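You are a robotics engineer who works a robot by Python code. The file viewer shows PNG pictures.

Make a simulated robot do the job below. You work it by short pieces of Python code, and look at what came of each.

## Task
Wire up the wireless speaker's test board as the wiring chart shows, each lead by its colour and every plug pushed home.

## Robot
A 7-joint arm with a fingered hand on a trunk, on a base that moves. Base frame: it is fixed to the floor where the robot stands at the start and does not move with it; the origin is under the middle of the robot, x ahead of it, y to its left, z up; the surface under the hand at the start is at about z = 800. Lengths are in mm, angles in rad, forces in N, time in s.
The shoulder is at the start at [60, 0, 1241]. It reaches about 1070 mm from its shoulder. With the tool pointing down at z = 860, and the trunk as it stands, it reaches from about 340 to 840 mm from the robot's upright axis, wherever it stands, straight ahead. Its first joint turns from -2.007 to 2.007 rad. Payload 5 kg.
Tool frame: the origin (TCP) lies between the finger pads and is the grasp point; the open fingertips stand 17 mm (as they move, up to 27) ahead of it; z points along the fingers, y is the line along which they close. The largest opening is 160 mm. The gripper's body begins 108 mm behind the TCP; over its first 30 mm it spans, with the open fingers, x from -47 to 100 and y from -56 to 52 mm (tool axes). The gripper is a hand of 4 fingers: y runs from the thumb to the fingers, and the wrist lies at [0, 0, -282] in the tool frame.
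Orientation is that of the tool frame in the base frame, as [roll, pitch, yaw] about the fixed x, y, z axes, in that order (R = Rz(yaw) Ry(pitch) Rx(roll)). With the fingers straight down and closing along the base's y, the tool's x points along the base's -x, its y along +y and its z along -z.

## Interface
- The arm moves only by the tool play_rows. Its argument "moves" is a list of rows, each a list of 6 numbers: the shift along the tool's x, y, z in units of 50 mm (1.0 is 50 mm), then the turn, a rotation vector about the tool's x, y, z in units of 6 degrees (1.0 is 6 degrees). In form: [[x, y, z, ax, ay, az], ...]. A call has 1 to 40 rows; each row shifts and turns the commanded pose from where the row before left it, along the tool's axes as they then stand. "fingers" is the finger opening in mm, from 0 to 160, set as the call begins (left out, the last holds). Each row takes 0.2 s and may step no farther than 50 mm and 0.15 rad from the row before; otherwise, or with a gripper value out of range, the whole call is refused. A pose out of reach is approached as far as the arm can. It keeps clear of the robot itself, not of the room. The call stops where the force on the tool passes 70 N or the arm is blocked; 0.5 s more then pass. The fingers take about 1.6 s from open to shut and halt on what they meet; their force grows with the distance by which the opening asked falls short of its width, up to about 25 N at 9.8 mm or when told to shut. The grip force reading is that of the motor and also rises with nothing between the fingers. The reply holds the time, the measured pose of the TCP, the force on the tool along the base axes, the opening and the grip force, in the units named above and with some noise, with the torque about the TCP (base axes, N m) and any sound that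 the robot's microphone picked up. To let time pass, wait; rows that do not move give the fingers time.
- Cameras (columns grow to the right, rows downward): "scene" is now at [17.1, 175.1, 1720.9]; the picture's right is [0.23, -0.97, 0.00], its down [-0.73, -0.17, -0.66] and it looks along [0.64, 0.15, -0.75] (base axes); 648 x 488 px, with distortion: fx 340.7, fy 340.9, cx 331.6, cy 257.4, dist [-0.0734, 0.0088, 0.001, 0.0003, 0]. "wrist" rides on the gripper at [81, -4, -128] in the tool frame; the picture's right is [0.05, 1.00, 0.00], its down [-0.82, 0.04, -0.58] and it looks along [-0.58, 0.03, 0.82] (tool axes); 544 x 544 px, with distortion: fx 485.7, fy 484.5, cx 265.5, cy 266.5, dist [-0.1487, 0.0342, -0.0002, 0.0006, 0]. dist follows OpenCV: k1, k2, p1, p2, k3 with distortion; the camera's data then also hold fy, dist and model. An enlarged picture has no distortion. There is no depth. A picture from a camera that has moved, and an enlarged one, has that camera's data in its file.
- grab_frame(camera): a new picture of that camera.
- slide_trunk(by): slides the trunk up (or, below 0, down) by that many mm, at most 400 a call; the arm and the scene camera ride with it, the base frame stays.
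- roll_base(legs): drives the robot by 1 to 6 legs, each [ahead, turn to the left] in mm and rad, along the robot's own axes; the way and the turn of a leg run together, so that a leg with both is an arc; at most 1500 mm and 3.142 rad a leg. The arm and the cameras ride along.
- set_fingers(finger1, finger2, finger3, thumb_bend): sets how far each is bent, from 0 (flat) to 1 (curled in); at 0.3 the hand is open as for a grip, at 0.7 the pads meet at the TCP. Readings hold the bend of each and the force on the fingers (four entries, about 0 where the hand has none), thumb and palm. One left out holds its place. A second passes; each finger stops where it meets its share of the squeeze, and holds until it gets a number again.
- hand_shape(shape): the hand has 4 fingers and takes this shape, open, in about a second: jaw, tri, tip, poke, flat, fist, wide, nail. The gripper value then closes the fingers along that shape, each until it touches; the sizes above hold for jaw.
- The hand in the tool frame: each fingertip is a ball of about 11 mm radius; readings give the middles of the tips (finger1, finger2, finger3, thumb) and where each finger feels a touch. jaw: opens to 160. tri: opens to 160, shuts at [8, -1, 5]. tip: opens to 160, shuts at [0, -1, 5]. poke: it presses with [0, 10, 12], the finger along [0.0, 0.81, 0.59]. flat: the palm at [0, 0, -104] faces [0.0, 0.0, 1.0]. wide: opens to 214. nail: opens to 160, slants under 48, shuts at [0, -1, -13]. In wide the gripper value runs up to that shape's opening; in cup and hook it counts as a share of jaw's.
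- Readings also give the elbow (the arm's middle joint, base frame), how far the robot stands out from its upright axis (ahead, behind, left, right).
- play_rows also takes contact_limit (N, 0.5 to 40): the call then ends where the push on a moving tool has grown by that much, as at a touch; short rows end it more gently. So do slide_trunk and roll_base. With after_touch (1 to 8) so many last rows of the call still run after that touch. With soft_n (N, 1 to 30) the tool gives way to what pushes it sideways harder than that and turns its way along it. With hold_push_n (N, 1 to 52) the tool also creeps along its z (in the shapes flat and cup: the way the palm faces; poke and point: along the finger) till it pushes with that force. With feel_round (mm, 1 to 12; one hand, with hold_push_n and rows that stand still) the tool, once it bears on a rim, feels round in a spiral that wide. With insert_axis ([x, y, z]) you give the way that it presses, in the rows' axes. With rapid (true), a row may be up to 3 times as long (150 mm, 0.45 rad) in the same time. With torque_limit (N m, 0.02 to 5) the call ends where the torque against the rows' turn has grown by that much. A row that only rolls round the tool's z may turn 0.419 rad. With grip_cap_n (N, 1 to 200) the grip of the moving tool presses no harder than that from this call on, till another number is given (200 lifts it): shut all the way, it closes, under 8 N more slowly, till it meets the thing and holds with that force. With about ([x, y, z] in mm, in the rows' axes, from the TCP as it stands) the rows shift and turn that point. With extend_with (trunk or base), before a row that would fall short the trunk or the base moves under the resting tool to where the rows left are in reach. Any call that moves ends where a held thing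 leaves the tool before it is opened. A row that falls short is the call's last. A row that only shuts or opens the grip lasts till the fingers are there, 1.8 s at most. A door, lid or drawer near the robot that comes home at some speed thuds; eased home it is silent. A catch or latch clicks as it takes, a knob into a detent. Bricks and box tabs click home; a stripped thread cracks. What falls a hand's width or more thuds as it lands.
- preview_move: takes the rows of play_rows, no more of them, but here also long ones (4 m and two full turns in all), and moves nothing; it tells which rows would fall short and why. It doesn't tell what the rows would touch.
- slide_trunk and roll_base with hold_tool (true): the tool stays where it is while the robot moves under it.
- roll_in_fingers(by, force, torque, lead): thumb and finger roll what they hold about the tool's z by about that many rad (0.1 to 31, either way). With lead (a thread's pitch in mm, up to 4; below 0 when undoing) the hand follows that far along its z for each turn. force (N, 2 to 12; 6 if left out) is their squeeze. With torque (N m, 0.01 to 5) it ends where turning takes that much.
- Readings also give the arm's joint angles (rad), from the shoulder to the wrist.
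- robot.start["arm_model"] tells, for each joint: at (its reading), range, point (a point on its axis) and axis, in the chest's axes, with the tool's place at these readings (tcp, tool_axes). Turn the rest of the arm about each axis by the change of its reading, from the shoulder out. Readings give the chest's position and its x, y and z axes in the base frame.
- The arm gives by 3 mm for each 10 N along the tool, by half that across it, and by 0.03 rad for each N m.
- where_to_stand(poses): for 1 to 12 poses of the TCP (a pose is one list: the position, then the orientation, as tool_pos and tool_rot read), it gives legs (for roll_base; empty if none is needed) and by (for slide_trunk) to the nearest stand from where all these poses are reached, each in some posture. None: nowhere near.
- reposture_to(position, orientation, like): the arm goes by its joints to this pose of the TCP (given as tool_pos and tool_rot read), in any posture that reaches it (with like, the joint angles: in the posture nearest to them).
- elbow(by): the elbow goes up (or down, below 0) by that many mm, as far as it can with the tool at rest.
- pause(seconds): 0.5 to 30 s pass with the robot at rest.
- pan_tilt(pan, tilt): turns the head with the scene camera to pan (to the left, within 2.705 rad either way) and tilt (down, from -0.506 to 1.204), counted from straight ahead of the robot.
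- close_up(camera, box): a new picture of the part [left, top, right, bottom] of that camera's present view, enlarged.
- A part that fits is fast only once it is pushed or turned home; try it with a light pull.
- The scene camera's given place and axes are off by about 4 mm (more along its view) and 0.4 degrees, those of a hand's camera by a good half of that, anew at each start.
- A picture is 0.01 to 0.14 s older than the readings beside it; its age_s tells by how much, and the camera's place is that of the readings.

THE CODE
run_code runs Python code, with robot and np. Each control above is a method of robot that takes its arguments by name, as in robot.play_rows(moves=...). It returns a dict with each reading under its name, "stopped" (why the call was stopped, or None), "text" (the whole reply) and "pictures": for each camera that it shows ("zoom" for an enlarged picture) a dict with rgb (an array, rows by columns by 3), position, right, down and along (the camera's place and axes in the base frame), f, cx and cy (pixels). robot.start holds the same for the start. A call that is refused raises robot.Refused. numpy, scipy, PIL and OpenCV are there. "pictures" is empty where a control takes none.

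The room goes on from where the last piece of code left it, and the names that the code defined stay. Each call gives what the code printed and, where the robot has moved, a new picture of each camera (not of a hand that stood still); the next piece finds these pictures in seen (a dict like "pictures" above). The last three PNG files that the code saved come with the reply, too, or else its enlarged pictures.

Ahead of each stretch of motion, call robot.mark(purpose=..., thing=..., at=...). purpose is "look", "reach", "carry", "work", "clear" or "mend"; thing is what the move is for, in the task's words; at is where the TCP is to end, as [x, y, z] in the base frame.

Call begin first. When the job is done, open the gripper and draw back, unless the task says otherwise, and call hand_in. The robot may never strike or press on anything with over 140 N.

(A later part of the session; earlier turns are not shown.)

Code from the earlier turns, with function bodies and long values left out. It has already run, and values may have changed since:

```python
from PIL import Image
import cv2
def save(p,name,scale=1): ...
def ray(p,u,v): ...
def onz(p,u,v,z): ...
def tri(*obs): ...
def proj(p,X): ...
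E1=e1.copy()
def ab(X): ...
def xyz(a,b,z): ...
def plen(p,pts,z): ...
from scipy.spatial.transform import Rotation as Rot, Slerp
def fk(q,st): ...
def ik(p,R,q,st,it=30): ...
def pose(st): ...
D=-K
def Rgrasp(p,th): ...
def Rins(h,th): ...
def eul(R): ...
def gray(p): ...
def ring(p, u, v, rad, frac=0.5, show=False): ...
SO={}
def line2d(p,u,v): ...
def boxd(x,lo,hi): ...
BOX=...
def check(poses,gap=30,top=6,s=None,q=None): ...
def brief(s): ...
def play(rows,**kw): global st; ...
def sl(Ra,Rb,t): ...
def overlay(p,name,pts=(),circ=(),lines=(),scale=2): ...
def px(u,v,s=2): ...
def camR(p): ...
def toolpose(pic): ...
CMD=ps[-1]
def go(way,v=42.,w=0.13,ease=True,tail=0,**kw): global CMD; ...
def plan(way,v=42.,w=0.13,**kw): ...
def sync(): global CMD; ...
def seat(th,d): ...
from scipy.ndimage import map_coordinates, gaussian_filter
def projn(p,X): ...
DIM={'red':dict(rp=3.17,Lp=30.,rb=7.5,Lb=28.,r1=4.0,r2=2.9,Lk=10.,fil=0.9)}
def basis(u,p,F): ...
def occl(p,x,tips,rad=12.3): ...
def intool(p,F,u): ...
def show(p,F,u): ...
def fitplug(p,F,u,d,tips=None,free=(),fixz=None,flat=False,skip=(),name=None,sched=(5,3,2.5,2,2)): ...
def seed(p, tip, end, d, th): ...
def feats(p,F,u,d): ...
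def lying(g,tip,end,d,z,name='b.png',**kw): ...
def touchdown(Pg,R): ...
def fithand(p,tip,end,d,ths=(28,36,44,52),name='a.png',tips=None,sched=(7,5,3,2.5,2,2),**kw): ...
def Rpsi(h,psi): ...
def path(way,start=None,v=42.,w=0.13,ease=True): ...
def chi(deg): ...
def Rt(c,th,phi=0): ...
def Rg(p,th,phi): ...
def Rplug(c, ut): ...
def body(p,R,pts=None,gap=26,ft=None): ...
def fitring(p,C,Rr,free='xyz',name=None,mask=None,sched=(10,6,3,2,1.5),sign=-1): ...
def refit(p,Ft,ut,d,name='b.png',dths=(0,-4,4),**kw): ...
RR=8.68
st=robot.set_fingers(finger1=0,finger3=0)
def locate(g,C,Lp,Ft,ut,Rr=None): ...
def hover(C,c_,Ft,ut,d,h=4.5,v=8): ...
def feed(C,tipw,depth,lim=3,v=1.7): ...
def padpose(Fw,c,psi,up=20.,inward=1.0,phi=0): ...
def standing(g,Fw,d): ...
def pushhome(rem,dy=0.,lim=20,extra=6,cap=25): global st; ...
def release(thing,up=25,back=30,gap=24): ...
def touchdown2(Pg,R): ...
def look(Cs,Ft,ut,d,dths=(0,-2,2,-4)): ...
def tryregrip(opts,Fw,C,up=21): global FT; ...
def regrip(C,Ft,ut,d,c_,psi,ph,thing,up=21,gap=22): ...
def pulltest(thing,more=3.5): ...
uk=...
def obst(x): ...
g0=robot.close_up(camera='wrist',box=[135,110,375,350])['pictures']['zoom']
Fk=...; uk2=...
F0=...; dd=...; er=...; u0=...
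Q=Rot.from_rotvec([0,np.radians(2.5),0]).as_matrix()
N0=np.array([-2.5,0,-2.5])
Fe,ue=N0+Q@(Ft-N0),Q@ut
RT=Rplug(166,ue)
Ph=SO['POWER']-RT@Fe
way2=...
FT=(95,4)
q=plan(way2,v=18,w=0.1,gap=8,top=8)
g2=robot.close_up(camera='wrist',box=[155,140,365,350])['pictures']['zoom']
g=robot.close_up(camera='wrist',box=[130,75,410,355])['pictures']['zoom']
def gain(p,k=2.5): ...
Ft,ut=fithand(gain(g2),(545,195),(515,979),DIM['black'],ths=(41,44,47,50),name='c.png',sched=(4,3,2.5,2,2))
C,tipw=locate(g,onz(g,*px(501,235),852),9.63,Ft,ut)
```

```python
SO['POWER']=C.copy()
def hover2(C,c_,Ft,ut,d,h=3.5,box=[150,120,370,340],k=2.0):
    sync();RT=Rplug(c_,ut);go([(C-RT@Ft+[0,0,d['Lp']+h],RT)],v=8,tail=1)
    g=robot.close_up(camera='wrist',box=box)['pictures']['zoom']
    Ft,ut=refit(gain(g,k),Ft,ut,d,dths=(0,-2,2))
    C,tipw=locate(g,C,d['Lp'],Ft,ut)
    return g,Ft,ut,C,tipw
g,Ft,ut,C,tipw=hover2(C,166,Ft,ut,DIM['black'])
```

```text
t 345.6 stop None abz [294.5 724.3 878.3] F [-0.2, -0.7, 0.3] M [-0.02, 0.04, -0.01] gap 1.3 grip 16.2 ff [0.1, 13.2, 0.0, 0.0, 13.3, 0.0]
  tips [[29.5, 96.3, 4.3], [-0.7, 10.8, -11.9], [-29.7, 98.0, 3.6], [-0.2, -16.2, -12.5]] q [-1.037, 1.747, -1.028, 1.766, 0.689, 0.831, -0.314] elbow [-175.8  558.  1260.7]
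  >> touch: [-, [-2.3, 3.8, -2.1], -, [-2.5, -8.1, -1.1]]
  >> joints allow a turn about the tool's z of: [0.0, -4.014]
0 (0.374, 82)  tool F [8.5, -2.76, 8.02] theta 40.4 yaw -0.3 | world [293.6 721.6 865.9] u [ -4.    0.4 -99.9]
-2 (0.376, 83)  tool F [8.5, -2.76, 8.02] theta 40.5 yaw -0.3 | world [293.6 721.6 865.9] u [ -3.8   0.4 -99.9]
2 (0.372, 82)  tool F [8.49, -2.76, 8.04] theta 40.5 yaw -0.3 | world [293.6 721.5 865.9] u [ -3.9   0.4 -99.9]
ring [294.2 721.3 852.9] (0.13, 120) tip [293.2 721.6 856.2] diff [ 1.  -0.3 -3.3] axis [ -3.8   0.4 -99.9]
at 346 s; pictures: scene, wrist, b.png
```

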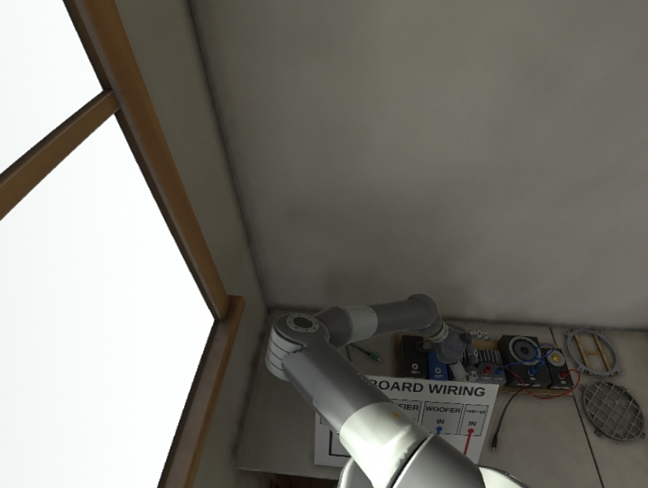

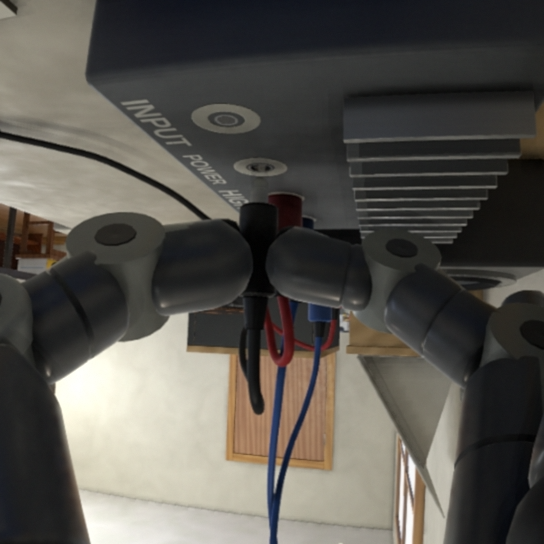

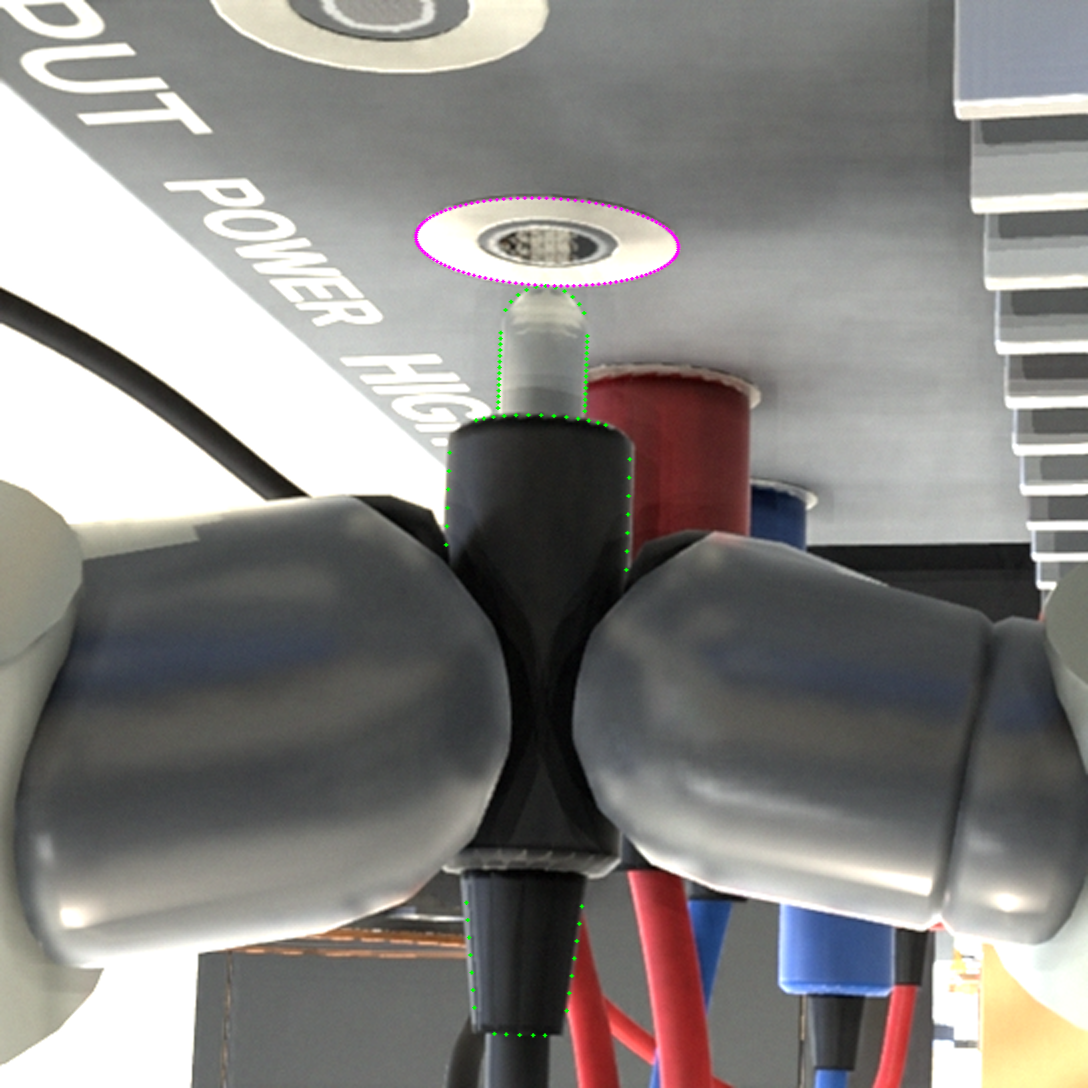

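```python
robot.mark(purpose='work',thing='black lead, first plug, into AMP POWER',at=list(CMD[0]+[0,0,-13]))
tipw=tipw+0.3*E1
g=feed(C,tipw,12.5,lim=9,v=1.4)
g=robot.close_up(camera='wrist',box=[170,150,350,330])['pictures']['zoom'];save(gain(g,2),'a.png',2)
```

```text
t 348.1 stop stopped in row 10: the force on the tool changed by as much as was asked; the commanded pose now lies on the row's line, as far along as the tool got abz [294.4 724.8 868. ] F [-0.3, -0.9, -4.8] M [0.02, -0.01, 0.0] gap 1.1 grip 16.3 ff [0.1, 12.9, 0.0, 0.0, 13.2, 0.1]
  tips [[29.5, 96.3, 4.3], [-0.7, 10.8, -11.9], [-29.7, 98.0, 3.6], [-0.2, -16.2, -12.5]] q [-1.031, 1.761, -1.018, 1.751, 0.693, 0.826, -0.3] elbow [-169.4  558.8 1257.2]
  >> touch: [-, [-3.4, 4.4, -2.1], -, [-4.7, -8.2, -0.5]]
  >> joints allow a turn about the tool's z of: [0.0, -4.014]
  >> stopped in row 10: the force on the tool changed by as much as was asked; the commanded pose now lies on the row's line, as far along as the tool got
went [-1.8 -1.5 -9.2] depth 5.9
at 348 s; pictures: scene, wrist, a.png
```

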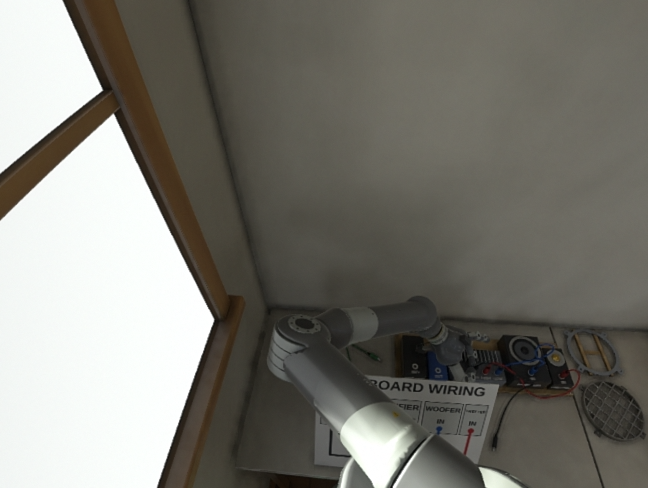

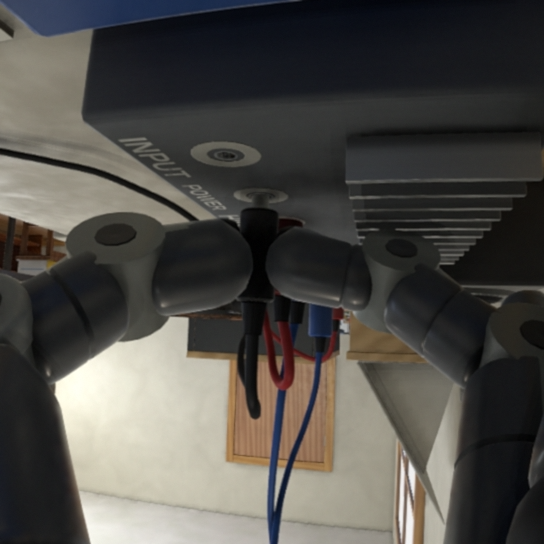

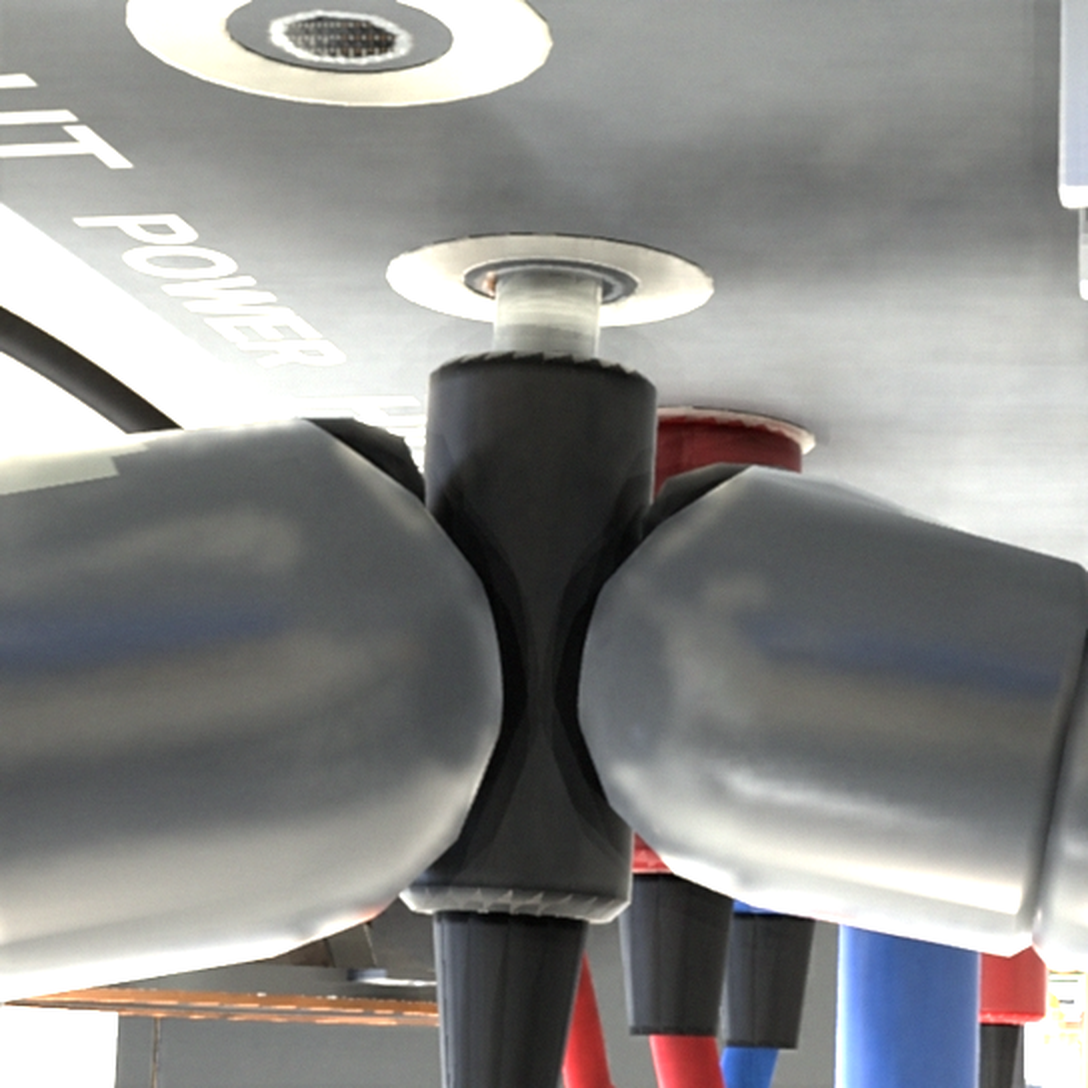

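```python
def regrip2(C,Ft,ut,d,c_,psi,ph,thing,up=20.5,gap=19,k=2.0,slip=1.5):
    g=robot.close_up(camera='wrist',box=[150,120,370,340])['pictures']['zoom']
    Ft,ut=refit(gain(g,k),Ft-slip*ut,ut,d,dths=(0,),skip=('tip',),name='c.png')
    pc,Rc=toolpose(g);Fw=pc+Rc@Ft;print('front',ab(Fw),'ring',ab(C))
    Fw=np.r_[(Fw[:2]+C[:2])/2,Fw[2]]
    Pp,Rp=padpose(Fw,c_,psi,up=up,phi=ph)
    robot.mark(purpose='work',thing=thing,at=list(Pp+[0,0,C[2]-Fw[2]]))
    play([[0]*6],fingers=gap)
    sync();go([(Pp,Rp)],v=8,w=0.1,tail=1)
    g=robot.close_up(camera='wrist',box=[150,120,370,340])['pictures']['zoom']
    return (g,)+standing(gain(g,k),Fw,d)
tryregrip(((168,36,2),),C+[0,0,5],C,up=20.5)
g,F_,u_,off=regrip2(C,Ft,ut,DIM['black'],168,36,2,'black lead, first plug, push home in AMP POWER')
```

```text
-- 168 36 2
3 rows; ikerr 0.0 q [-0.88, 1.54, -0.9, 1.89, 0.93, 0.53, -0.56] elbow [-136.7  604.4 1338.7]
   [((3.6, 0), ('f2', 'fins')), ((8.4, 0), ('f2m', 'fins')), ((9.9, 0), ('f2', 'amp'))]
1 rows; ikerr 0.0 q [-0.88, 1.54, -0.9, 1.89, 0.93, 0.53, -0.56] elbow [-136.7  604.4 1338.7]
   [((9.1, 0), ('f2', 'fins')), ((11.0, 0), ('f2', 'amp'))]
1 rows; ikerr 0.0 q [-0.87, 1.55, -0.89, 1.88, 0.94, 0.53, -0.56] elbow [-135.8  604.9 1334. ]
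   [((5.0, 0), ('f2', 'amp')), ((5.2, 0), ('f2m', 'fins')), ((5.4, 0), ('th', 'amp')), ((6.2, 0), ('f2', 'fins')), ((9.7, 0), ('thm', 'amp'))]
0 (0.419, 70)  tool F [7.19, -2.45, 7.03] theta 40.2 yaw 1.0 | world [292.8 720.1 858.3] u [ -3.9   2.7 -99.9]
front [292.8 720.1 858.3] ring [294.2 721.3 852.9]
t 350.0 stop None abz [294.4 724.8 868. ] F [-0.6, -0.4, 0.1] M [-0.03, 0.0, 0.0] gap 18.5 grip 0.0 ff [0.0, 0.0, 0.0, 0.0, 0.0, 0.0]
  tips [[30.2, 121.9, -12.4], [0.2, 20.3, -11.4], [-29.6, 122.9, -13.5], [0.0, -22.7, -14.0]] q [-1.031, 1.763, -1.018, 1.749, 0.691, 0.826, -0.298] elbow [-173.5  557.7 1254.5]
  >> mean force: [-0.17, -0.19, 0.15]
  >> joints allow a turn about the tool's z of: [0.0, -4.014]
t 351.3 stop None abz [302.8 722.  869.5] F [0.2, 0.5, 0.0] M [0.02, 0.0, 0.01] gap 18.5 grip 0.0 ff [0.0, 0.1, 0.0, 0.1, 0.0, 0.0]
  tips [[29.5, 120.6, -10.3], [0.2, 20.3, -11.4], [-30.5, 123.9, -15.6], [0.0, -22.7, -14.0]] q [-0.869, 1.531, -0.899, 1.888, 0.911, 0.541, -0.552] elbow [-137.3  607.5 1341.8]
  >> joints allow a turn about the tool's z of: [1.396, -4.189]
(0.56, 72) front [289.8 721.8 860.5] axis [ 11.5  -0.1 -99.3] pads at 17.7 from front; axis off pads (tool) [ 6.9 -0.5 -3.9]
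at 351 s; pictures: scene, wrist, c.png, b.png
```

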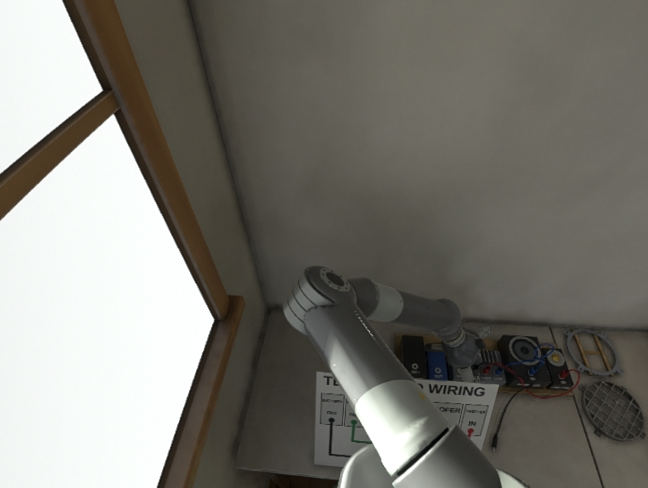

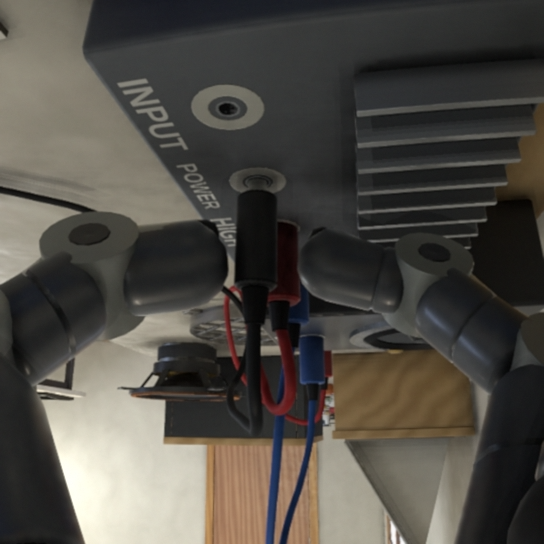

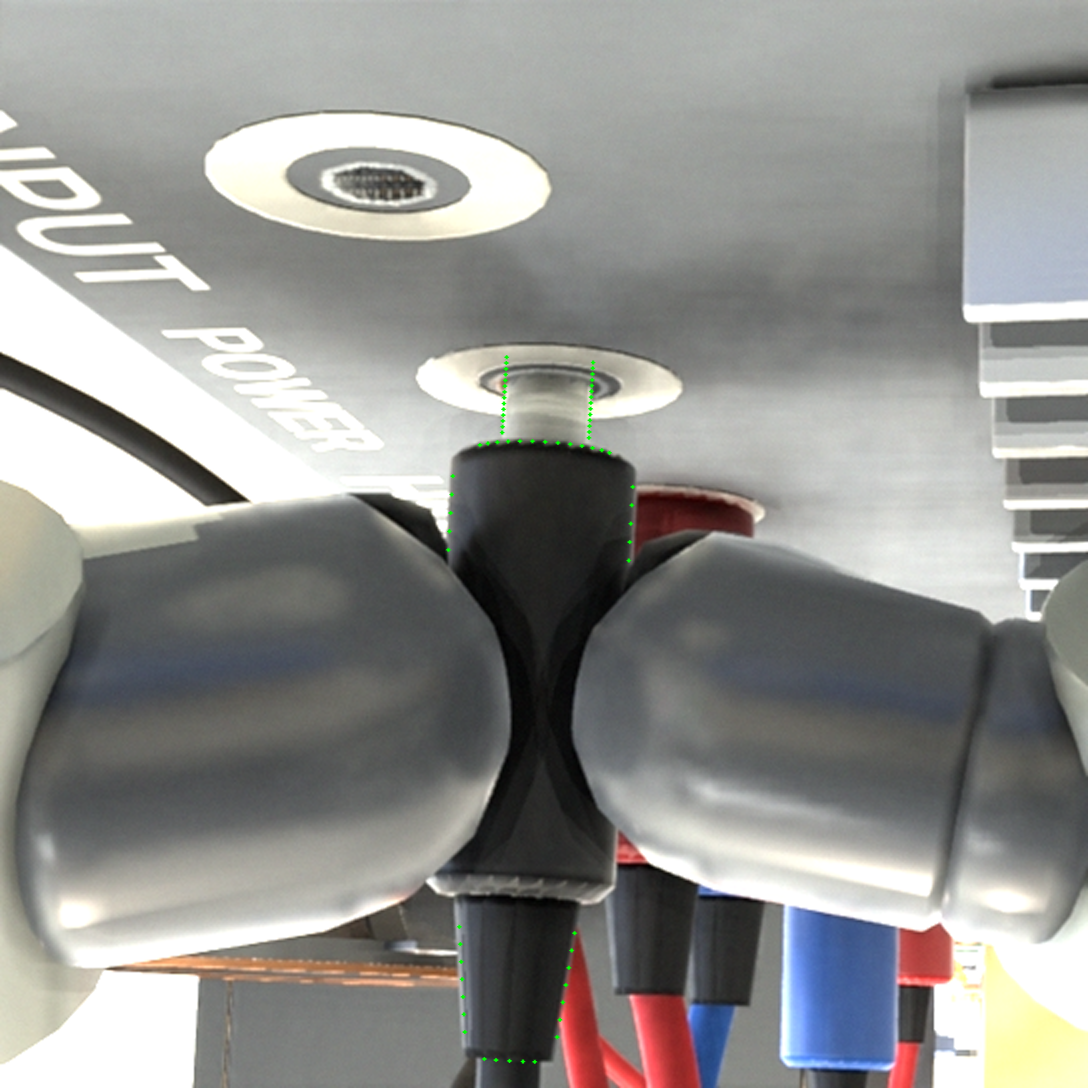

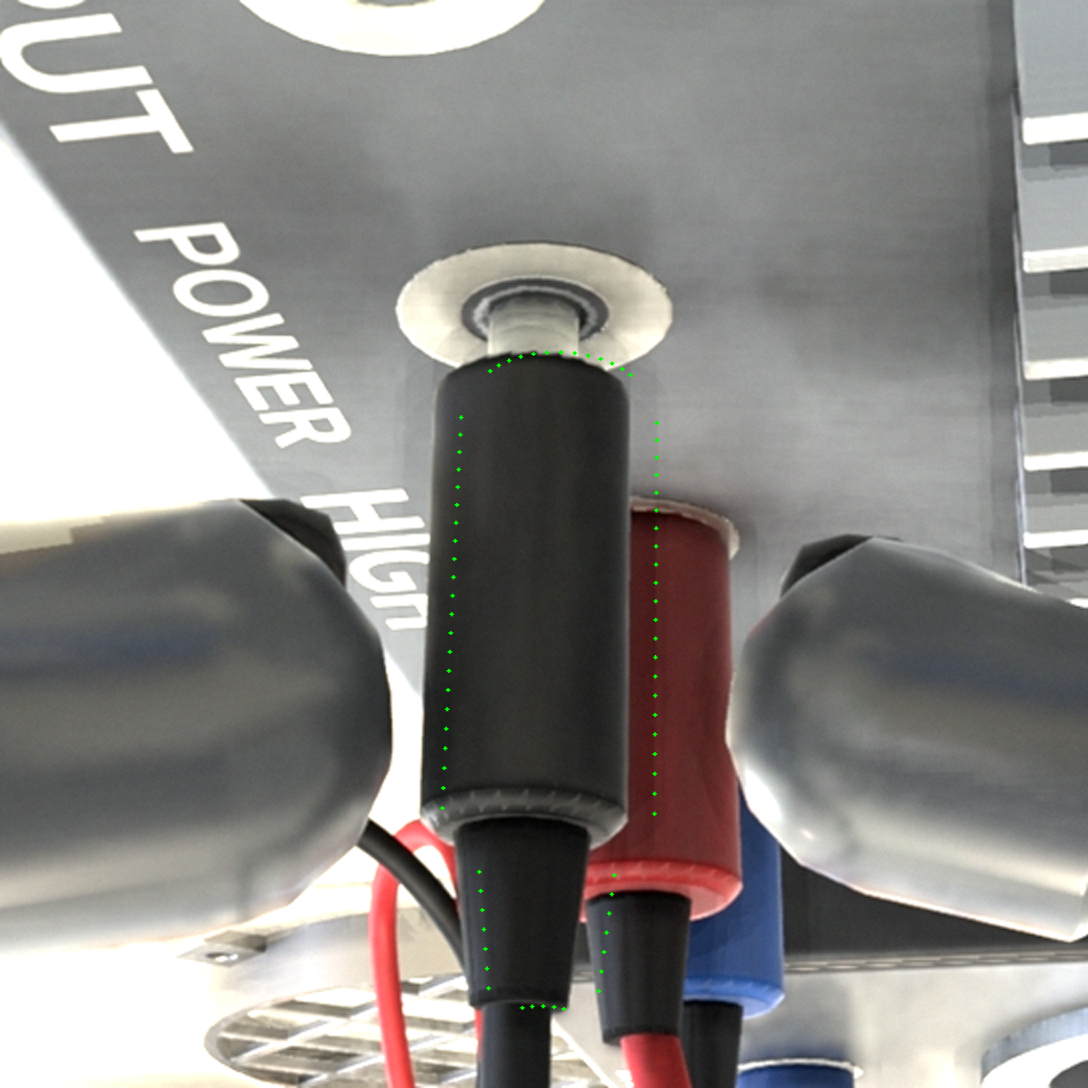

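```python
C2,_,e=fitring(g,onz(g,*px(535,312),852.6),RR,sched=(10,6,3,2,1.5),mask=lambda x:(x[:,1]>172)&(abs(x[:,0]-267)<52));print('ring',ab(C2),e)
pc,Rc=toolpose(g)
for tilt in (0,0.04):
    u0=D+Rc[:,1]*tilt;u0/=np.linalg.norm(u0)
    F_,u_,_,er=fitplug(gain(g,2),C2-5.3*u0,u0,DIM['black'],tips=st['fingertips'],skip=('tip','pin'),name='b.png',sched=(5,3,2,2))
    M=pc+Rc@((np.array(st['fingertips'][1])+st['fingertips'][3])/2);s_=(F_-M)@u_;off=Rc.T@(F_-s_*u_-M)
    print(er,'front',ab(F_),'axis',ab(u_*100),'pads at',round(s_,1),'off',off.round(1))
print('socket axis off pads',(Rc.T@((C2-M)*[1,1,0])).round(1),'pads above ring',round(M[2]-C2[2],1))
```

```text
ring [293.6 719.4 852.5] (0.17, 86)
(0.439, 75) front [290.4 720.  859.8] axis [  8.8  -0.4 -99.6] pads at 18.7 off [ 5.6 -1.9 -3.3]
(0.514, 74) front [291.4 719.8 859.2] axis [  5.9   0.7 -99.8] pads at 19.6 off [ 4.2 -2.  -2.7]
socket axis off pads [ 1.3 -1.6 -1. ] pads above ring 26.5
at 351 s; pictures: b.png
```

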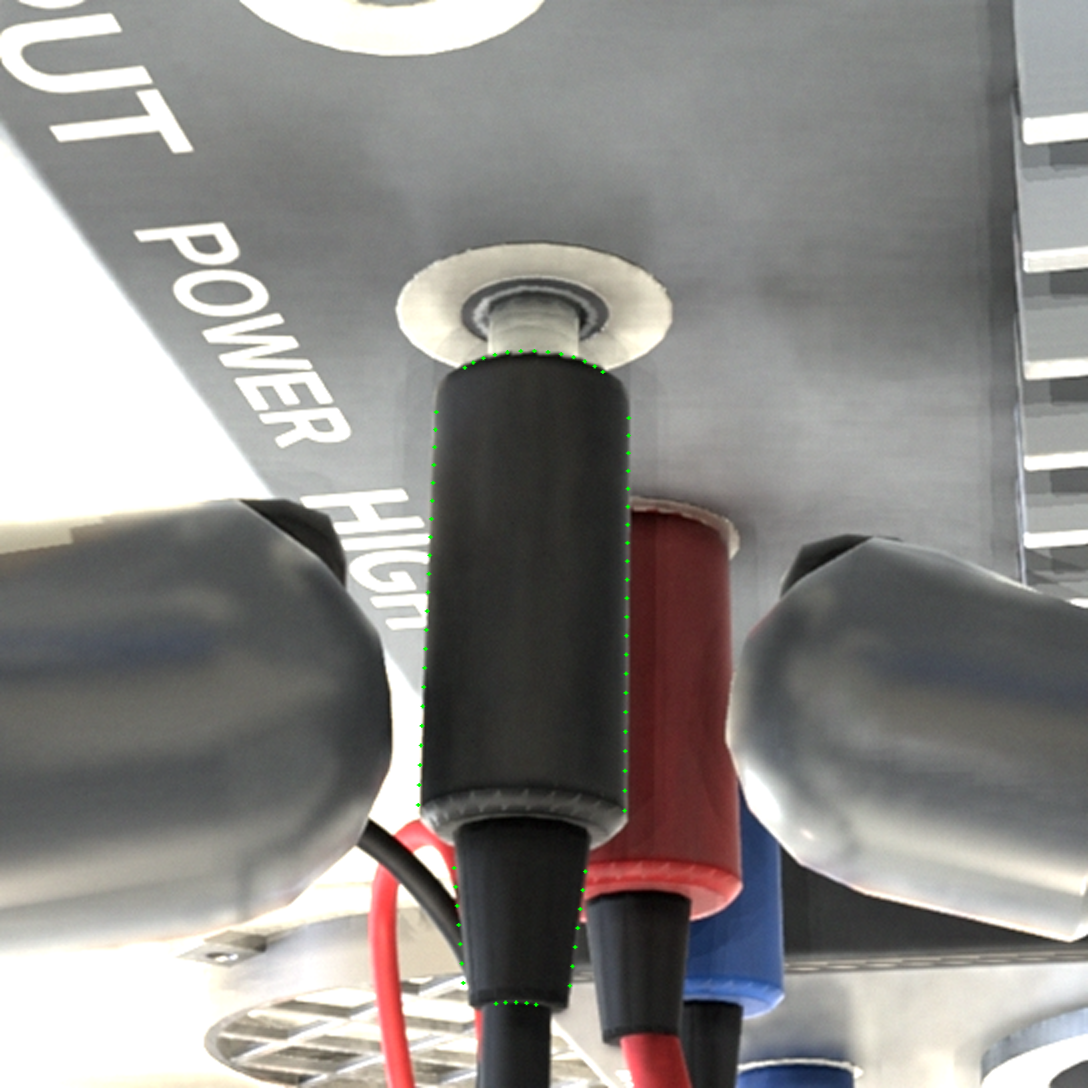

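```python
def insocket(g,C,d,h0,k=2.0,name='b.png'):
    # plug whose axis passes through the socket just under its mouth: unknowns are the height of the body's front and two leans
    p=gain(g,k);img=gaussian_filter(np.asarray(p['rgb']).astype(float),(.8,.8,0));pc,Rc=toolpose(g);e2=Rc[:,1]*[1,1,0];e2/=np.linalg.norm(e2);e1=np.cross(e2,[0,0,1.]);H,W=img.shape[:2]
    def un(z):
        u=D+z[1]*e1*.02+z[2]*e2*.02;u=u/np.linalg.norm(u);return C+[0,0,-2]+z[3]*e2-(z[0]+2)*u,u
    z=np.array([h0,0,0,0.])
    for rng in (12,8,5,3,2,2):
        part,x,nr,ok=feats(p,*un(z),d);ok&=~occl(p,x,st['fingertips'])&(x>5).all(1)&(x[:,0]<W-5)&(x[:,1]<H-5)&~np.isin(part,('tip','pin'))
        ts=np.arange(-rng,rng+.01,.2);S=x[:,None]+ts[None,:,None]*nr[:,None]
        V=np.stack([map_coordinates(img[...,j],[S[...,1],S[...,0]],order=3,mode='nearest',prefilter=False) for j in range(3)],-1)
        Gm=np.linalg.norm(np.gradient(V,axis=1)*5,axis=2)*np.exp(-.5*(ts/(rng*1.2))**2);j=Gm.argmax(1);tgt=x+ts[j][:,None]*nr;wt=ok*np.minimum(Gm.max(1)/5,1)*((j>0)&(j<len(ts)-1))
        res=lambda z:np.r_[wt*((feats(p,*un(z),d)[1]-tgt)*nr).sum(1),z[1]*.3,z[2]*.1,z[3]*2]
        for it in range(5):
            r0=res(z);J=np.array([(res(z+1e-3*e_)-r0)/1e-3 for e_ in np.eye(4)]).T;ww=1/(1+(r0/max(rng/4,.5))**2);ww[-3:]=1;z=z-np.linalg.solve(J.T@(J*ww[:,None]),J.T@(ww*r0))
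    F,u=un(z);im=cv2.resize(np.asarray(p['rgb']).astype(np.uint8),None,fx=2,fy=2,interpolation=cv2.INTER_CUBIC)
    for q_,o in zip(feats(p,F,u,d)[1],ok):
        if o:cv2.circle(im,tuple(int(round(((c+.5)*2-.5)*16)) for c in q_),24,(0,255,0),-1,cv2.LINE_AA,4)
    Image.fromarray(im).save(name)
    M=pc+Rc@((np.array(st['fingertips'][1])+st['fingertips'][3])/2);s_=(F-M)@u;off=Rc.T@(F-s_*u-M)
    print('gap',round(z[0],2),'lean deg',np.degrees(z[1:3]*.02).round(1),'res',round(float(np.abs(res(z)[:-3][wt>0]).mean()),2),'axis',ab(u*100),'pads at',round(s_,1),'off',off.round(1));return F,u,off,z[0]
F_,u_,off,hgap=insocket(g,C2,DIM['black'],5.3)
```

```text
gap 6.3 lean deg [6.5 0.9] res 0.63 axis [ 11.4  -0.8 -99.3] pads at 19.8 off [ 4.2 -2.  -2.4]
at 351 s; pictures: b.png
```

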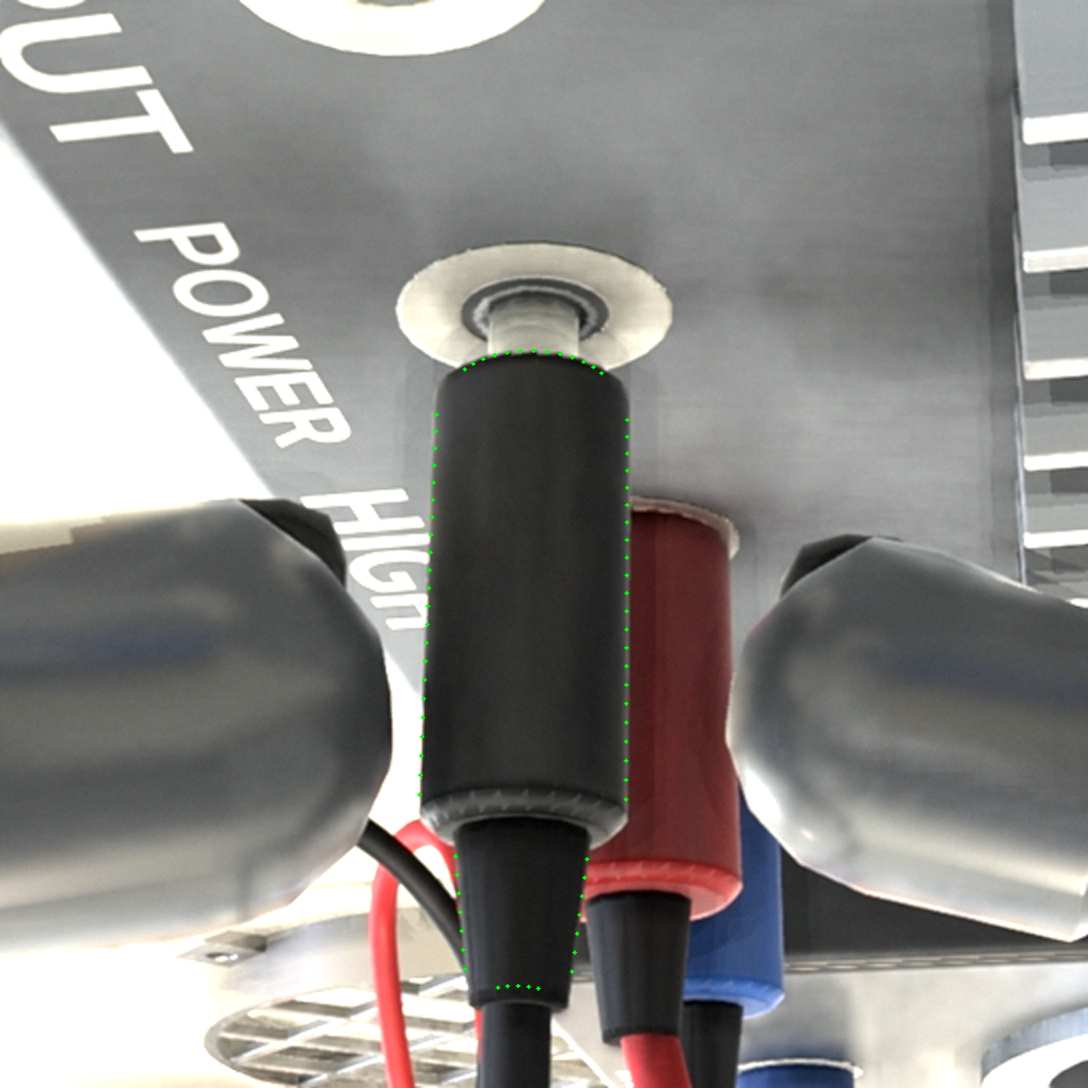

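```python
DIM['black']['rb']=5.95
PR=pushhome(5.8,dy=0,lim=20,extra=11.5)
g1=robot.close_up(camera='wrist',box=[210,170,310,240])['pictures']['zoom'];save(gain(g1,2),'a.png',1)
```

```text
t 352.6 stop None abz [302.8 720.4 868.6] F [-1.0, -0.5, -0.3] M [0.0, 0.01, 0.0] gap 6.3 grip 25.4 ff [0.0, 20.4, 0.0, 0.0, 20.9, 0.1]
  tips [[29.5, 111.4, -3.8], [0.0, 11.3, -13.2], [-29.7, 114.0, -6.8], [-0.3, -17.0, -14.8]] q [-0.869, 1.532, -0.899, 1.888, 0.911, 0.543, -0.55] elbow [-135.7  606.9 1337.2]
  >> mean force: [0.13, 0.33, 0.38]
  >> touch: [-, [0.0, 3.4, -13.2], -, [1.2, -6.8, -12.9]]
  >> joints allow a turn about the tool's z of: [1.396, -4.189]
t 353.5 stop None abz [302.6 720.3 868.9] F [-1.2, 0.1, -0.1] M [-0.02, -0.02, 0.01] gap 130.2 grip 21.4 ff [0.0, 20.9, 0.0, 0.0, 21.8, 0.0]
  tips [[29.9, 125.4, -15.9], [0.0, 12.3, -11.6], [-29.5, 125.5, -16.6], [-0.5, -16.2, -15.0]] q [-0.869, 1.532, -0.899, 1.888, 0.911, 0.543, -0.552] elbow [-137.3  606.5 1340.5]
  >> mean force: [-0.86, -0.35, 0.2]
  >> touch: [-, [0.3, 3.9, -12.4], -, [1.7, -7.7, -12.8]]
t 356.3 stop stopped in row 11: the force on the tool changed by as much as was asked; the commanded pose now lies on the row's line, as far along as the tool got abz [303.4 720.7 862.6] F [-2.5, 1.2, 3.0] M [0.06, 0.06, 0.03] gap 130.7 grip 23.1 ff [0.0, 22.0, 0.0, 0.0, 23.9, 0.1]
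  tips [[29.9, 125.4, -15.9], [0.0, 12.3, -13.2], [-30.3, 126.4, -15.3], [-0.2, -17.0, -15.8]] q [-0.86, 1.539, -0.89, 1.878, 0.911, 0.534, -0.543] elbow [-133.9  607.4 1338.8]
  >> touch: [-, [1.2, 4.2, -12.4], -, [1.6, -6.8, -12.4]]
  >> joints allow a turn about the tool's z of: [1.396, -4.189]
  >> heard: snap
  >> stopped in row 11: the force on the tool changed by as much as was asked; the commanded pose now lies on the row's line, as far along as the tool got
went [ 0.4  0.6 -5.8]
at 356 s; pictures: scene, wrist, a.png
```

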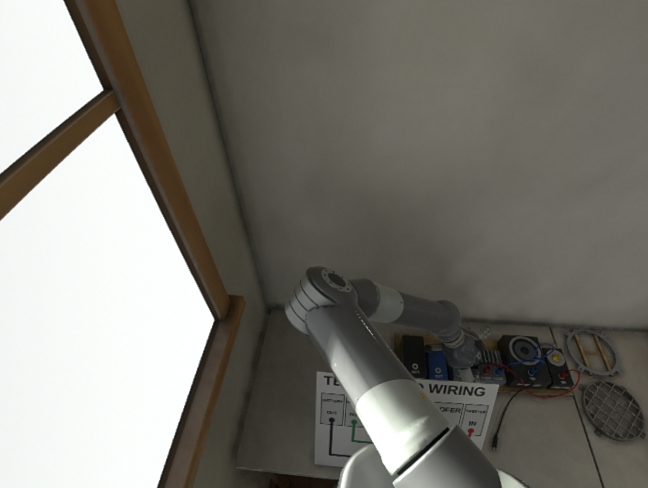

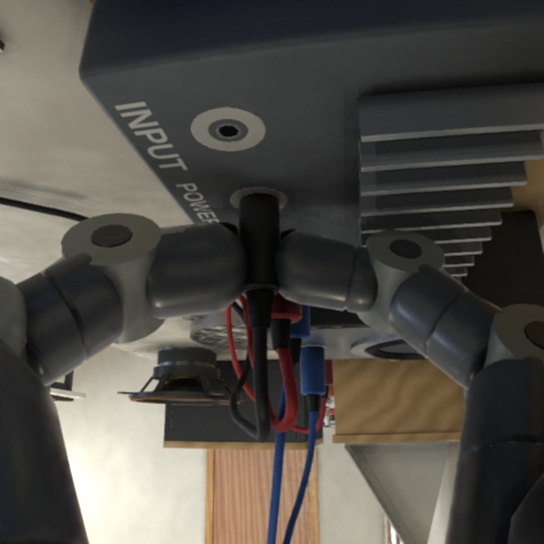

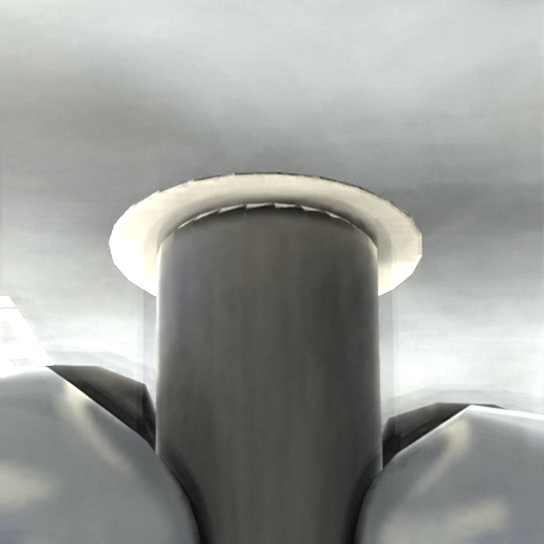

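```python
print(BOX);print(DIM);print({k:ab(v) for k,v in SO.items()});print(FT)
```

```text
{'bat': ((83, 697, 800), (160, 836, 858)), 'rec': ((156, 697, 800), (224, 794, 848)), 'amp': ((234, 695, 800), (388, 799, 856)), 'fins': ((250, 754, 800), (375, 799, 866)), 'woofer': ((407, 697, 800), (519, 844, 876)), 'tweeter': ((529, 697, 800), (592, 814, 863)), 'board': ((68, 675, 800), (605, 858, 820)), 'sill': ((-400, -500, 1110), (-325, 725, 1175)), 'grille': ((622, 560, 790), (790, 730, 825)), 'driver': ((790, 440, 790), (960, 620, 900)), 'redT': ((553, 712, 850), (650, 733, 935)), 'blueW': ((395, 705, 890), (530, 765, 1070)), 'blueL': ((358, 712, 850), (400, 730, 960)), 'redH': ((321, 712, 850), (345, 728, 935)), 'redG': ((345, 700, 860), (430, 740, 935)), 'redG2': ((415, 630, 850), (590, 700, 915))}
{'red': {'rp': 3.2133317785181488, 'Lp': 30.601407410450925, 'rb': 7.630187900000862, 'Lb': 28.710663406147194, 'r1': 3.842313985229801, 'r2': 2.7738285294121994, 'Lk': 10.17602002247586, 'fil': 0.9}, 'green': {'rp': 1.7520559165079292, 'Lp': 15.376572792483238, 'rb': 6.218610480359096, 'Lb': 28.25601500812699, 'r1': 4.1, 'r2': 3.0, 'Lk': 10.3, 'fil': 0.8}, 'black': {'rp': 2.83, 'Lp': 9.63, 'rb': 5.95, 'Lb': 28.63, 'r1': 3.92, 'r2': 2.77, 'Lk': 10.23, 'fil': 0.8}}
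{'LOW': array([366.1, 720.4, 851.2]), 'HIGH': array([329.8, 720.2, 853. ]), 'POWER': array([293. , 718.9, 853.1]), 'INPUT': array([256.5, 724.5, 851. ]), 'WOOFER': array([461.5, 721.9, 868.6]), 'TWEETER': array([561.5, 722.6, 855. ]), 'RECEIVER': array([190.5, 724.5, 840.5]), 'BATTERY': array([118. , 724.5, 857.5])}
None
at 356 s; pictures: none, as the robot has not moved
```

```python
print(st['wrist_force'], ab(CMD[0]))
pulltest('black lead, plug in AMP POWER')
g2=robot.close_up(camera='wrist',box=[210,170,310,240])['pictures']['zoom']
save(gain(g1,2),'a.png',1);save(gain(g2,2),'b.png',1)
```

```text
[-2.5, 1.2, 3.0] [303.4 720.7 862.6]
t 357.1 stop None abz [303.8 721.7 865.1] F [-2.5, 1.0, -2.3] M [-0.08, -0.04, 0.01] gap 131.0 grip 20.4 ff [0.0, 19.8, 0.0, 0.1, 21.0, 0.0]
  tips [[29.9, 125.4, -15.9], [0.0, 12.5, -11.8], [-30.3, 126.4, -15.3], [-0.1, -15.5, -14.2]] q [-0.862, 1.536, -0.892, 1.881, 0.909, 0.534, -0.541] elbow [-132.4  607.7 1337.6]
  >> mean force: [-1.99, 1.21, -0.89]
  >> touch: [-, [0.4, 3.5, -12.4], -, [0.0, -7.2, -13.3]]
  >> joints allow a turn about the tool's z of: [1.396, -4.189]
at 357 s; pictures: scene, wrist, a.png, b.png
```

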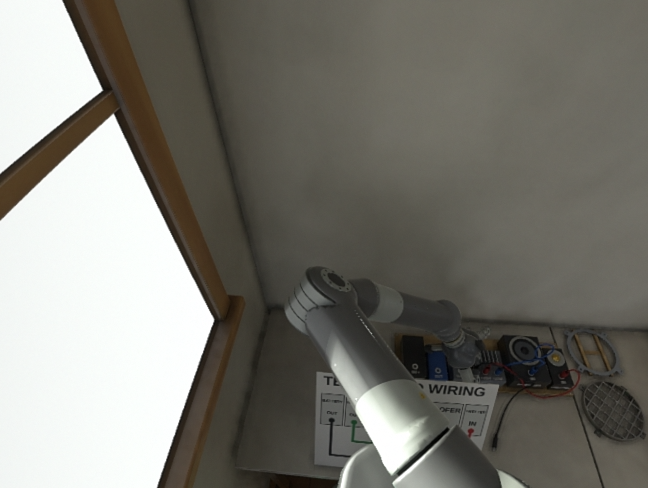

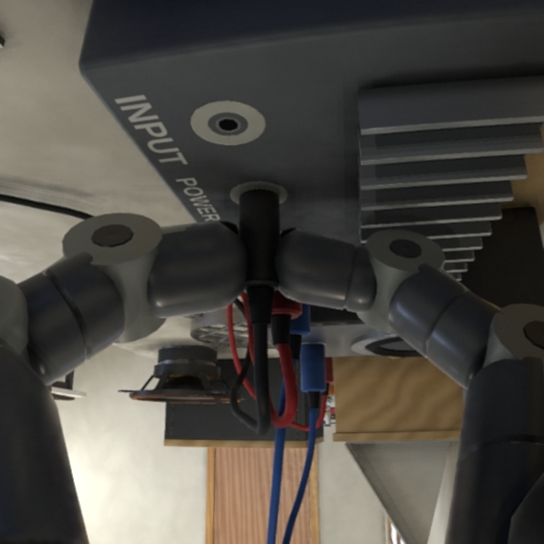

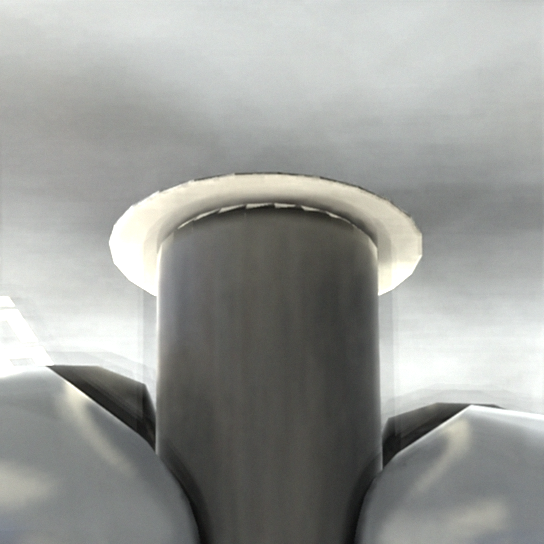

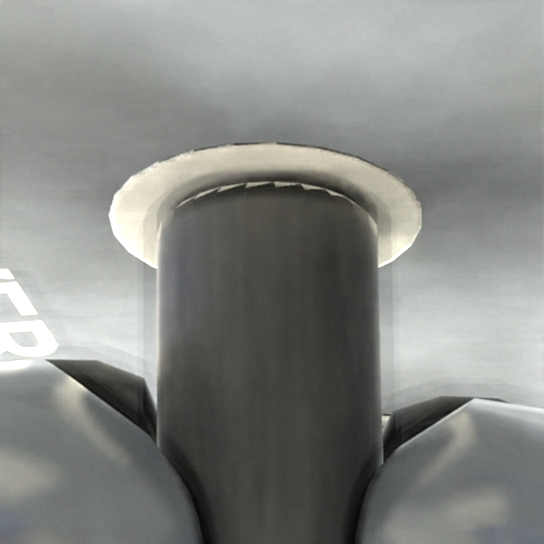

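```python
g=robot.close_up(camera='wrist',box=[165,60,295,190])['pictures']['zoom']
C0=onz(seen['wrist'],228,123,852.5);print(ab(C0))
Ci,_,e=fitring(g,C0,RR,name='a.png',sched=(20,10,6,3,2,1.5));print(ab(Ci),e)
SO['INPUT']=Ci.copy()
release('black lead, plug in AMP POWER')
BOX['blackP']=((286,712,850),(312,728,935))
z=robot.close_up(camera='scene',box=[280,290,400,390])['pictures']['zoom'];save(z,'b.png',1.5)
```

```text
[257.2 720.4 852.5]
[256.6 720.6 853.3] (0.35, 120)
t 358.4 stop None abz [305.4 722.5 866.5] F [0.2, -0.5, -0.1] M [0.02, 0.0, 0.03] gap 24.2 grip 0.0 ff [0.0, 0.1, 0.0, 0.0, 0.0, 0.1]
  tips [[29.9, 124.7, -14.9], [-0.1, 22.2, -11.6], [-30.7, 126.0, -14.7], [0.6, -24.2, -13.3]] q [-0.862, 1.532, -0.894, 1.883, 0.908, 0.536, -0.545] elbow [-135.1  607.3 1341.9]
  >> mean force: [-0.69, 0.84, -2.28]
  >> joints allow a turn about the tool's z of: [1.396, -4.189]
t 359.6 stop None abz [286.  724.  913.8] F [0.6, -0.2, 0.2] M [-0.02, 0.02, 0.0] gap 24.1 grip 0.0 ff [0.0, 0.0, 0.1, 0.0, 0.0, 0.0]
  tips [[29.9, 124.7, -14.9], [-0.1, 22.2, -11.6], [-30.7, 126.0, -14.7], [0.6, -24.2, -13.3]] q [-0.93, 1.447, -0.948, 1.955, 0.833, 0.593, -0.539] elbow [-152.2  589.5 1373.8]
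  >> joints allow a turn about the tool's z of: [1.571, -4.014]
at 360 s; pictures: scene, wrist, a.png, b.png
```

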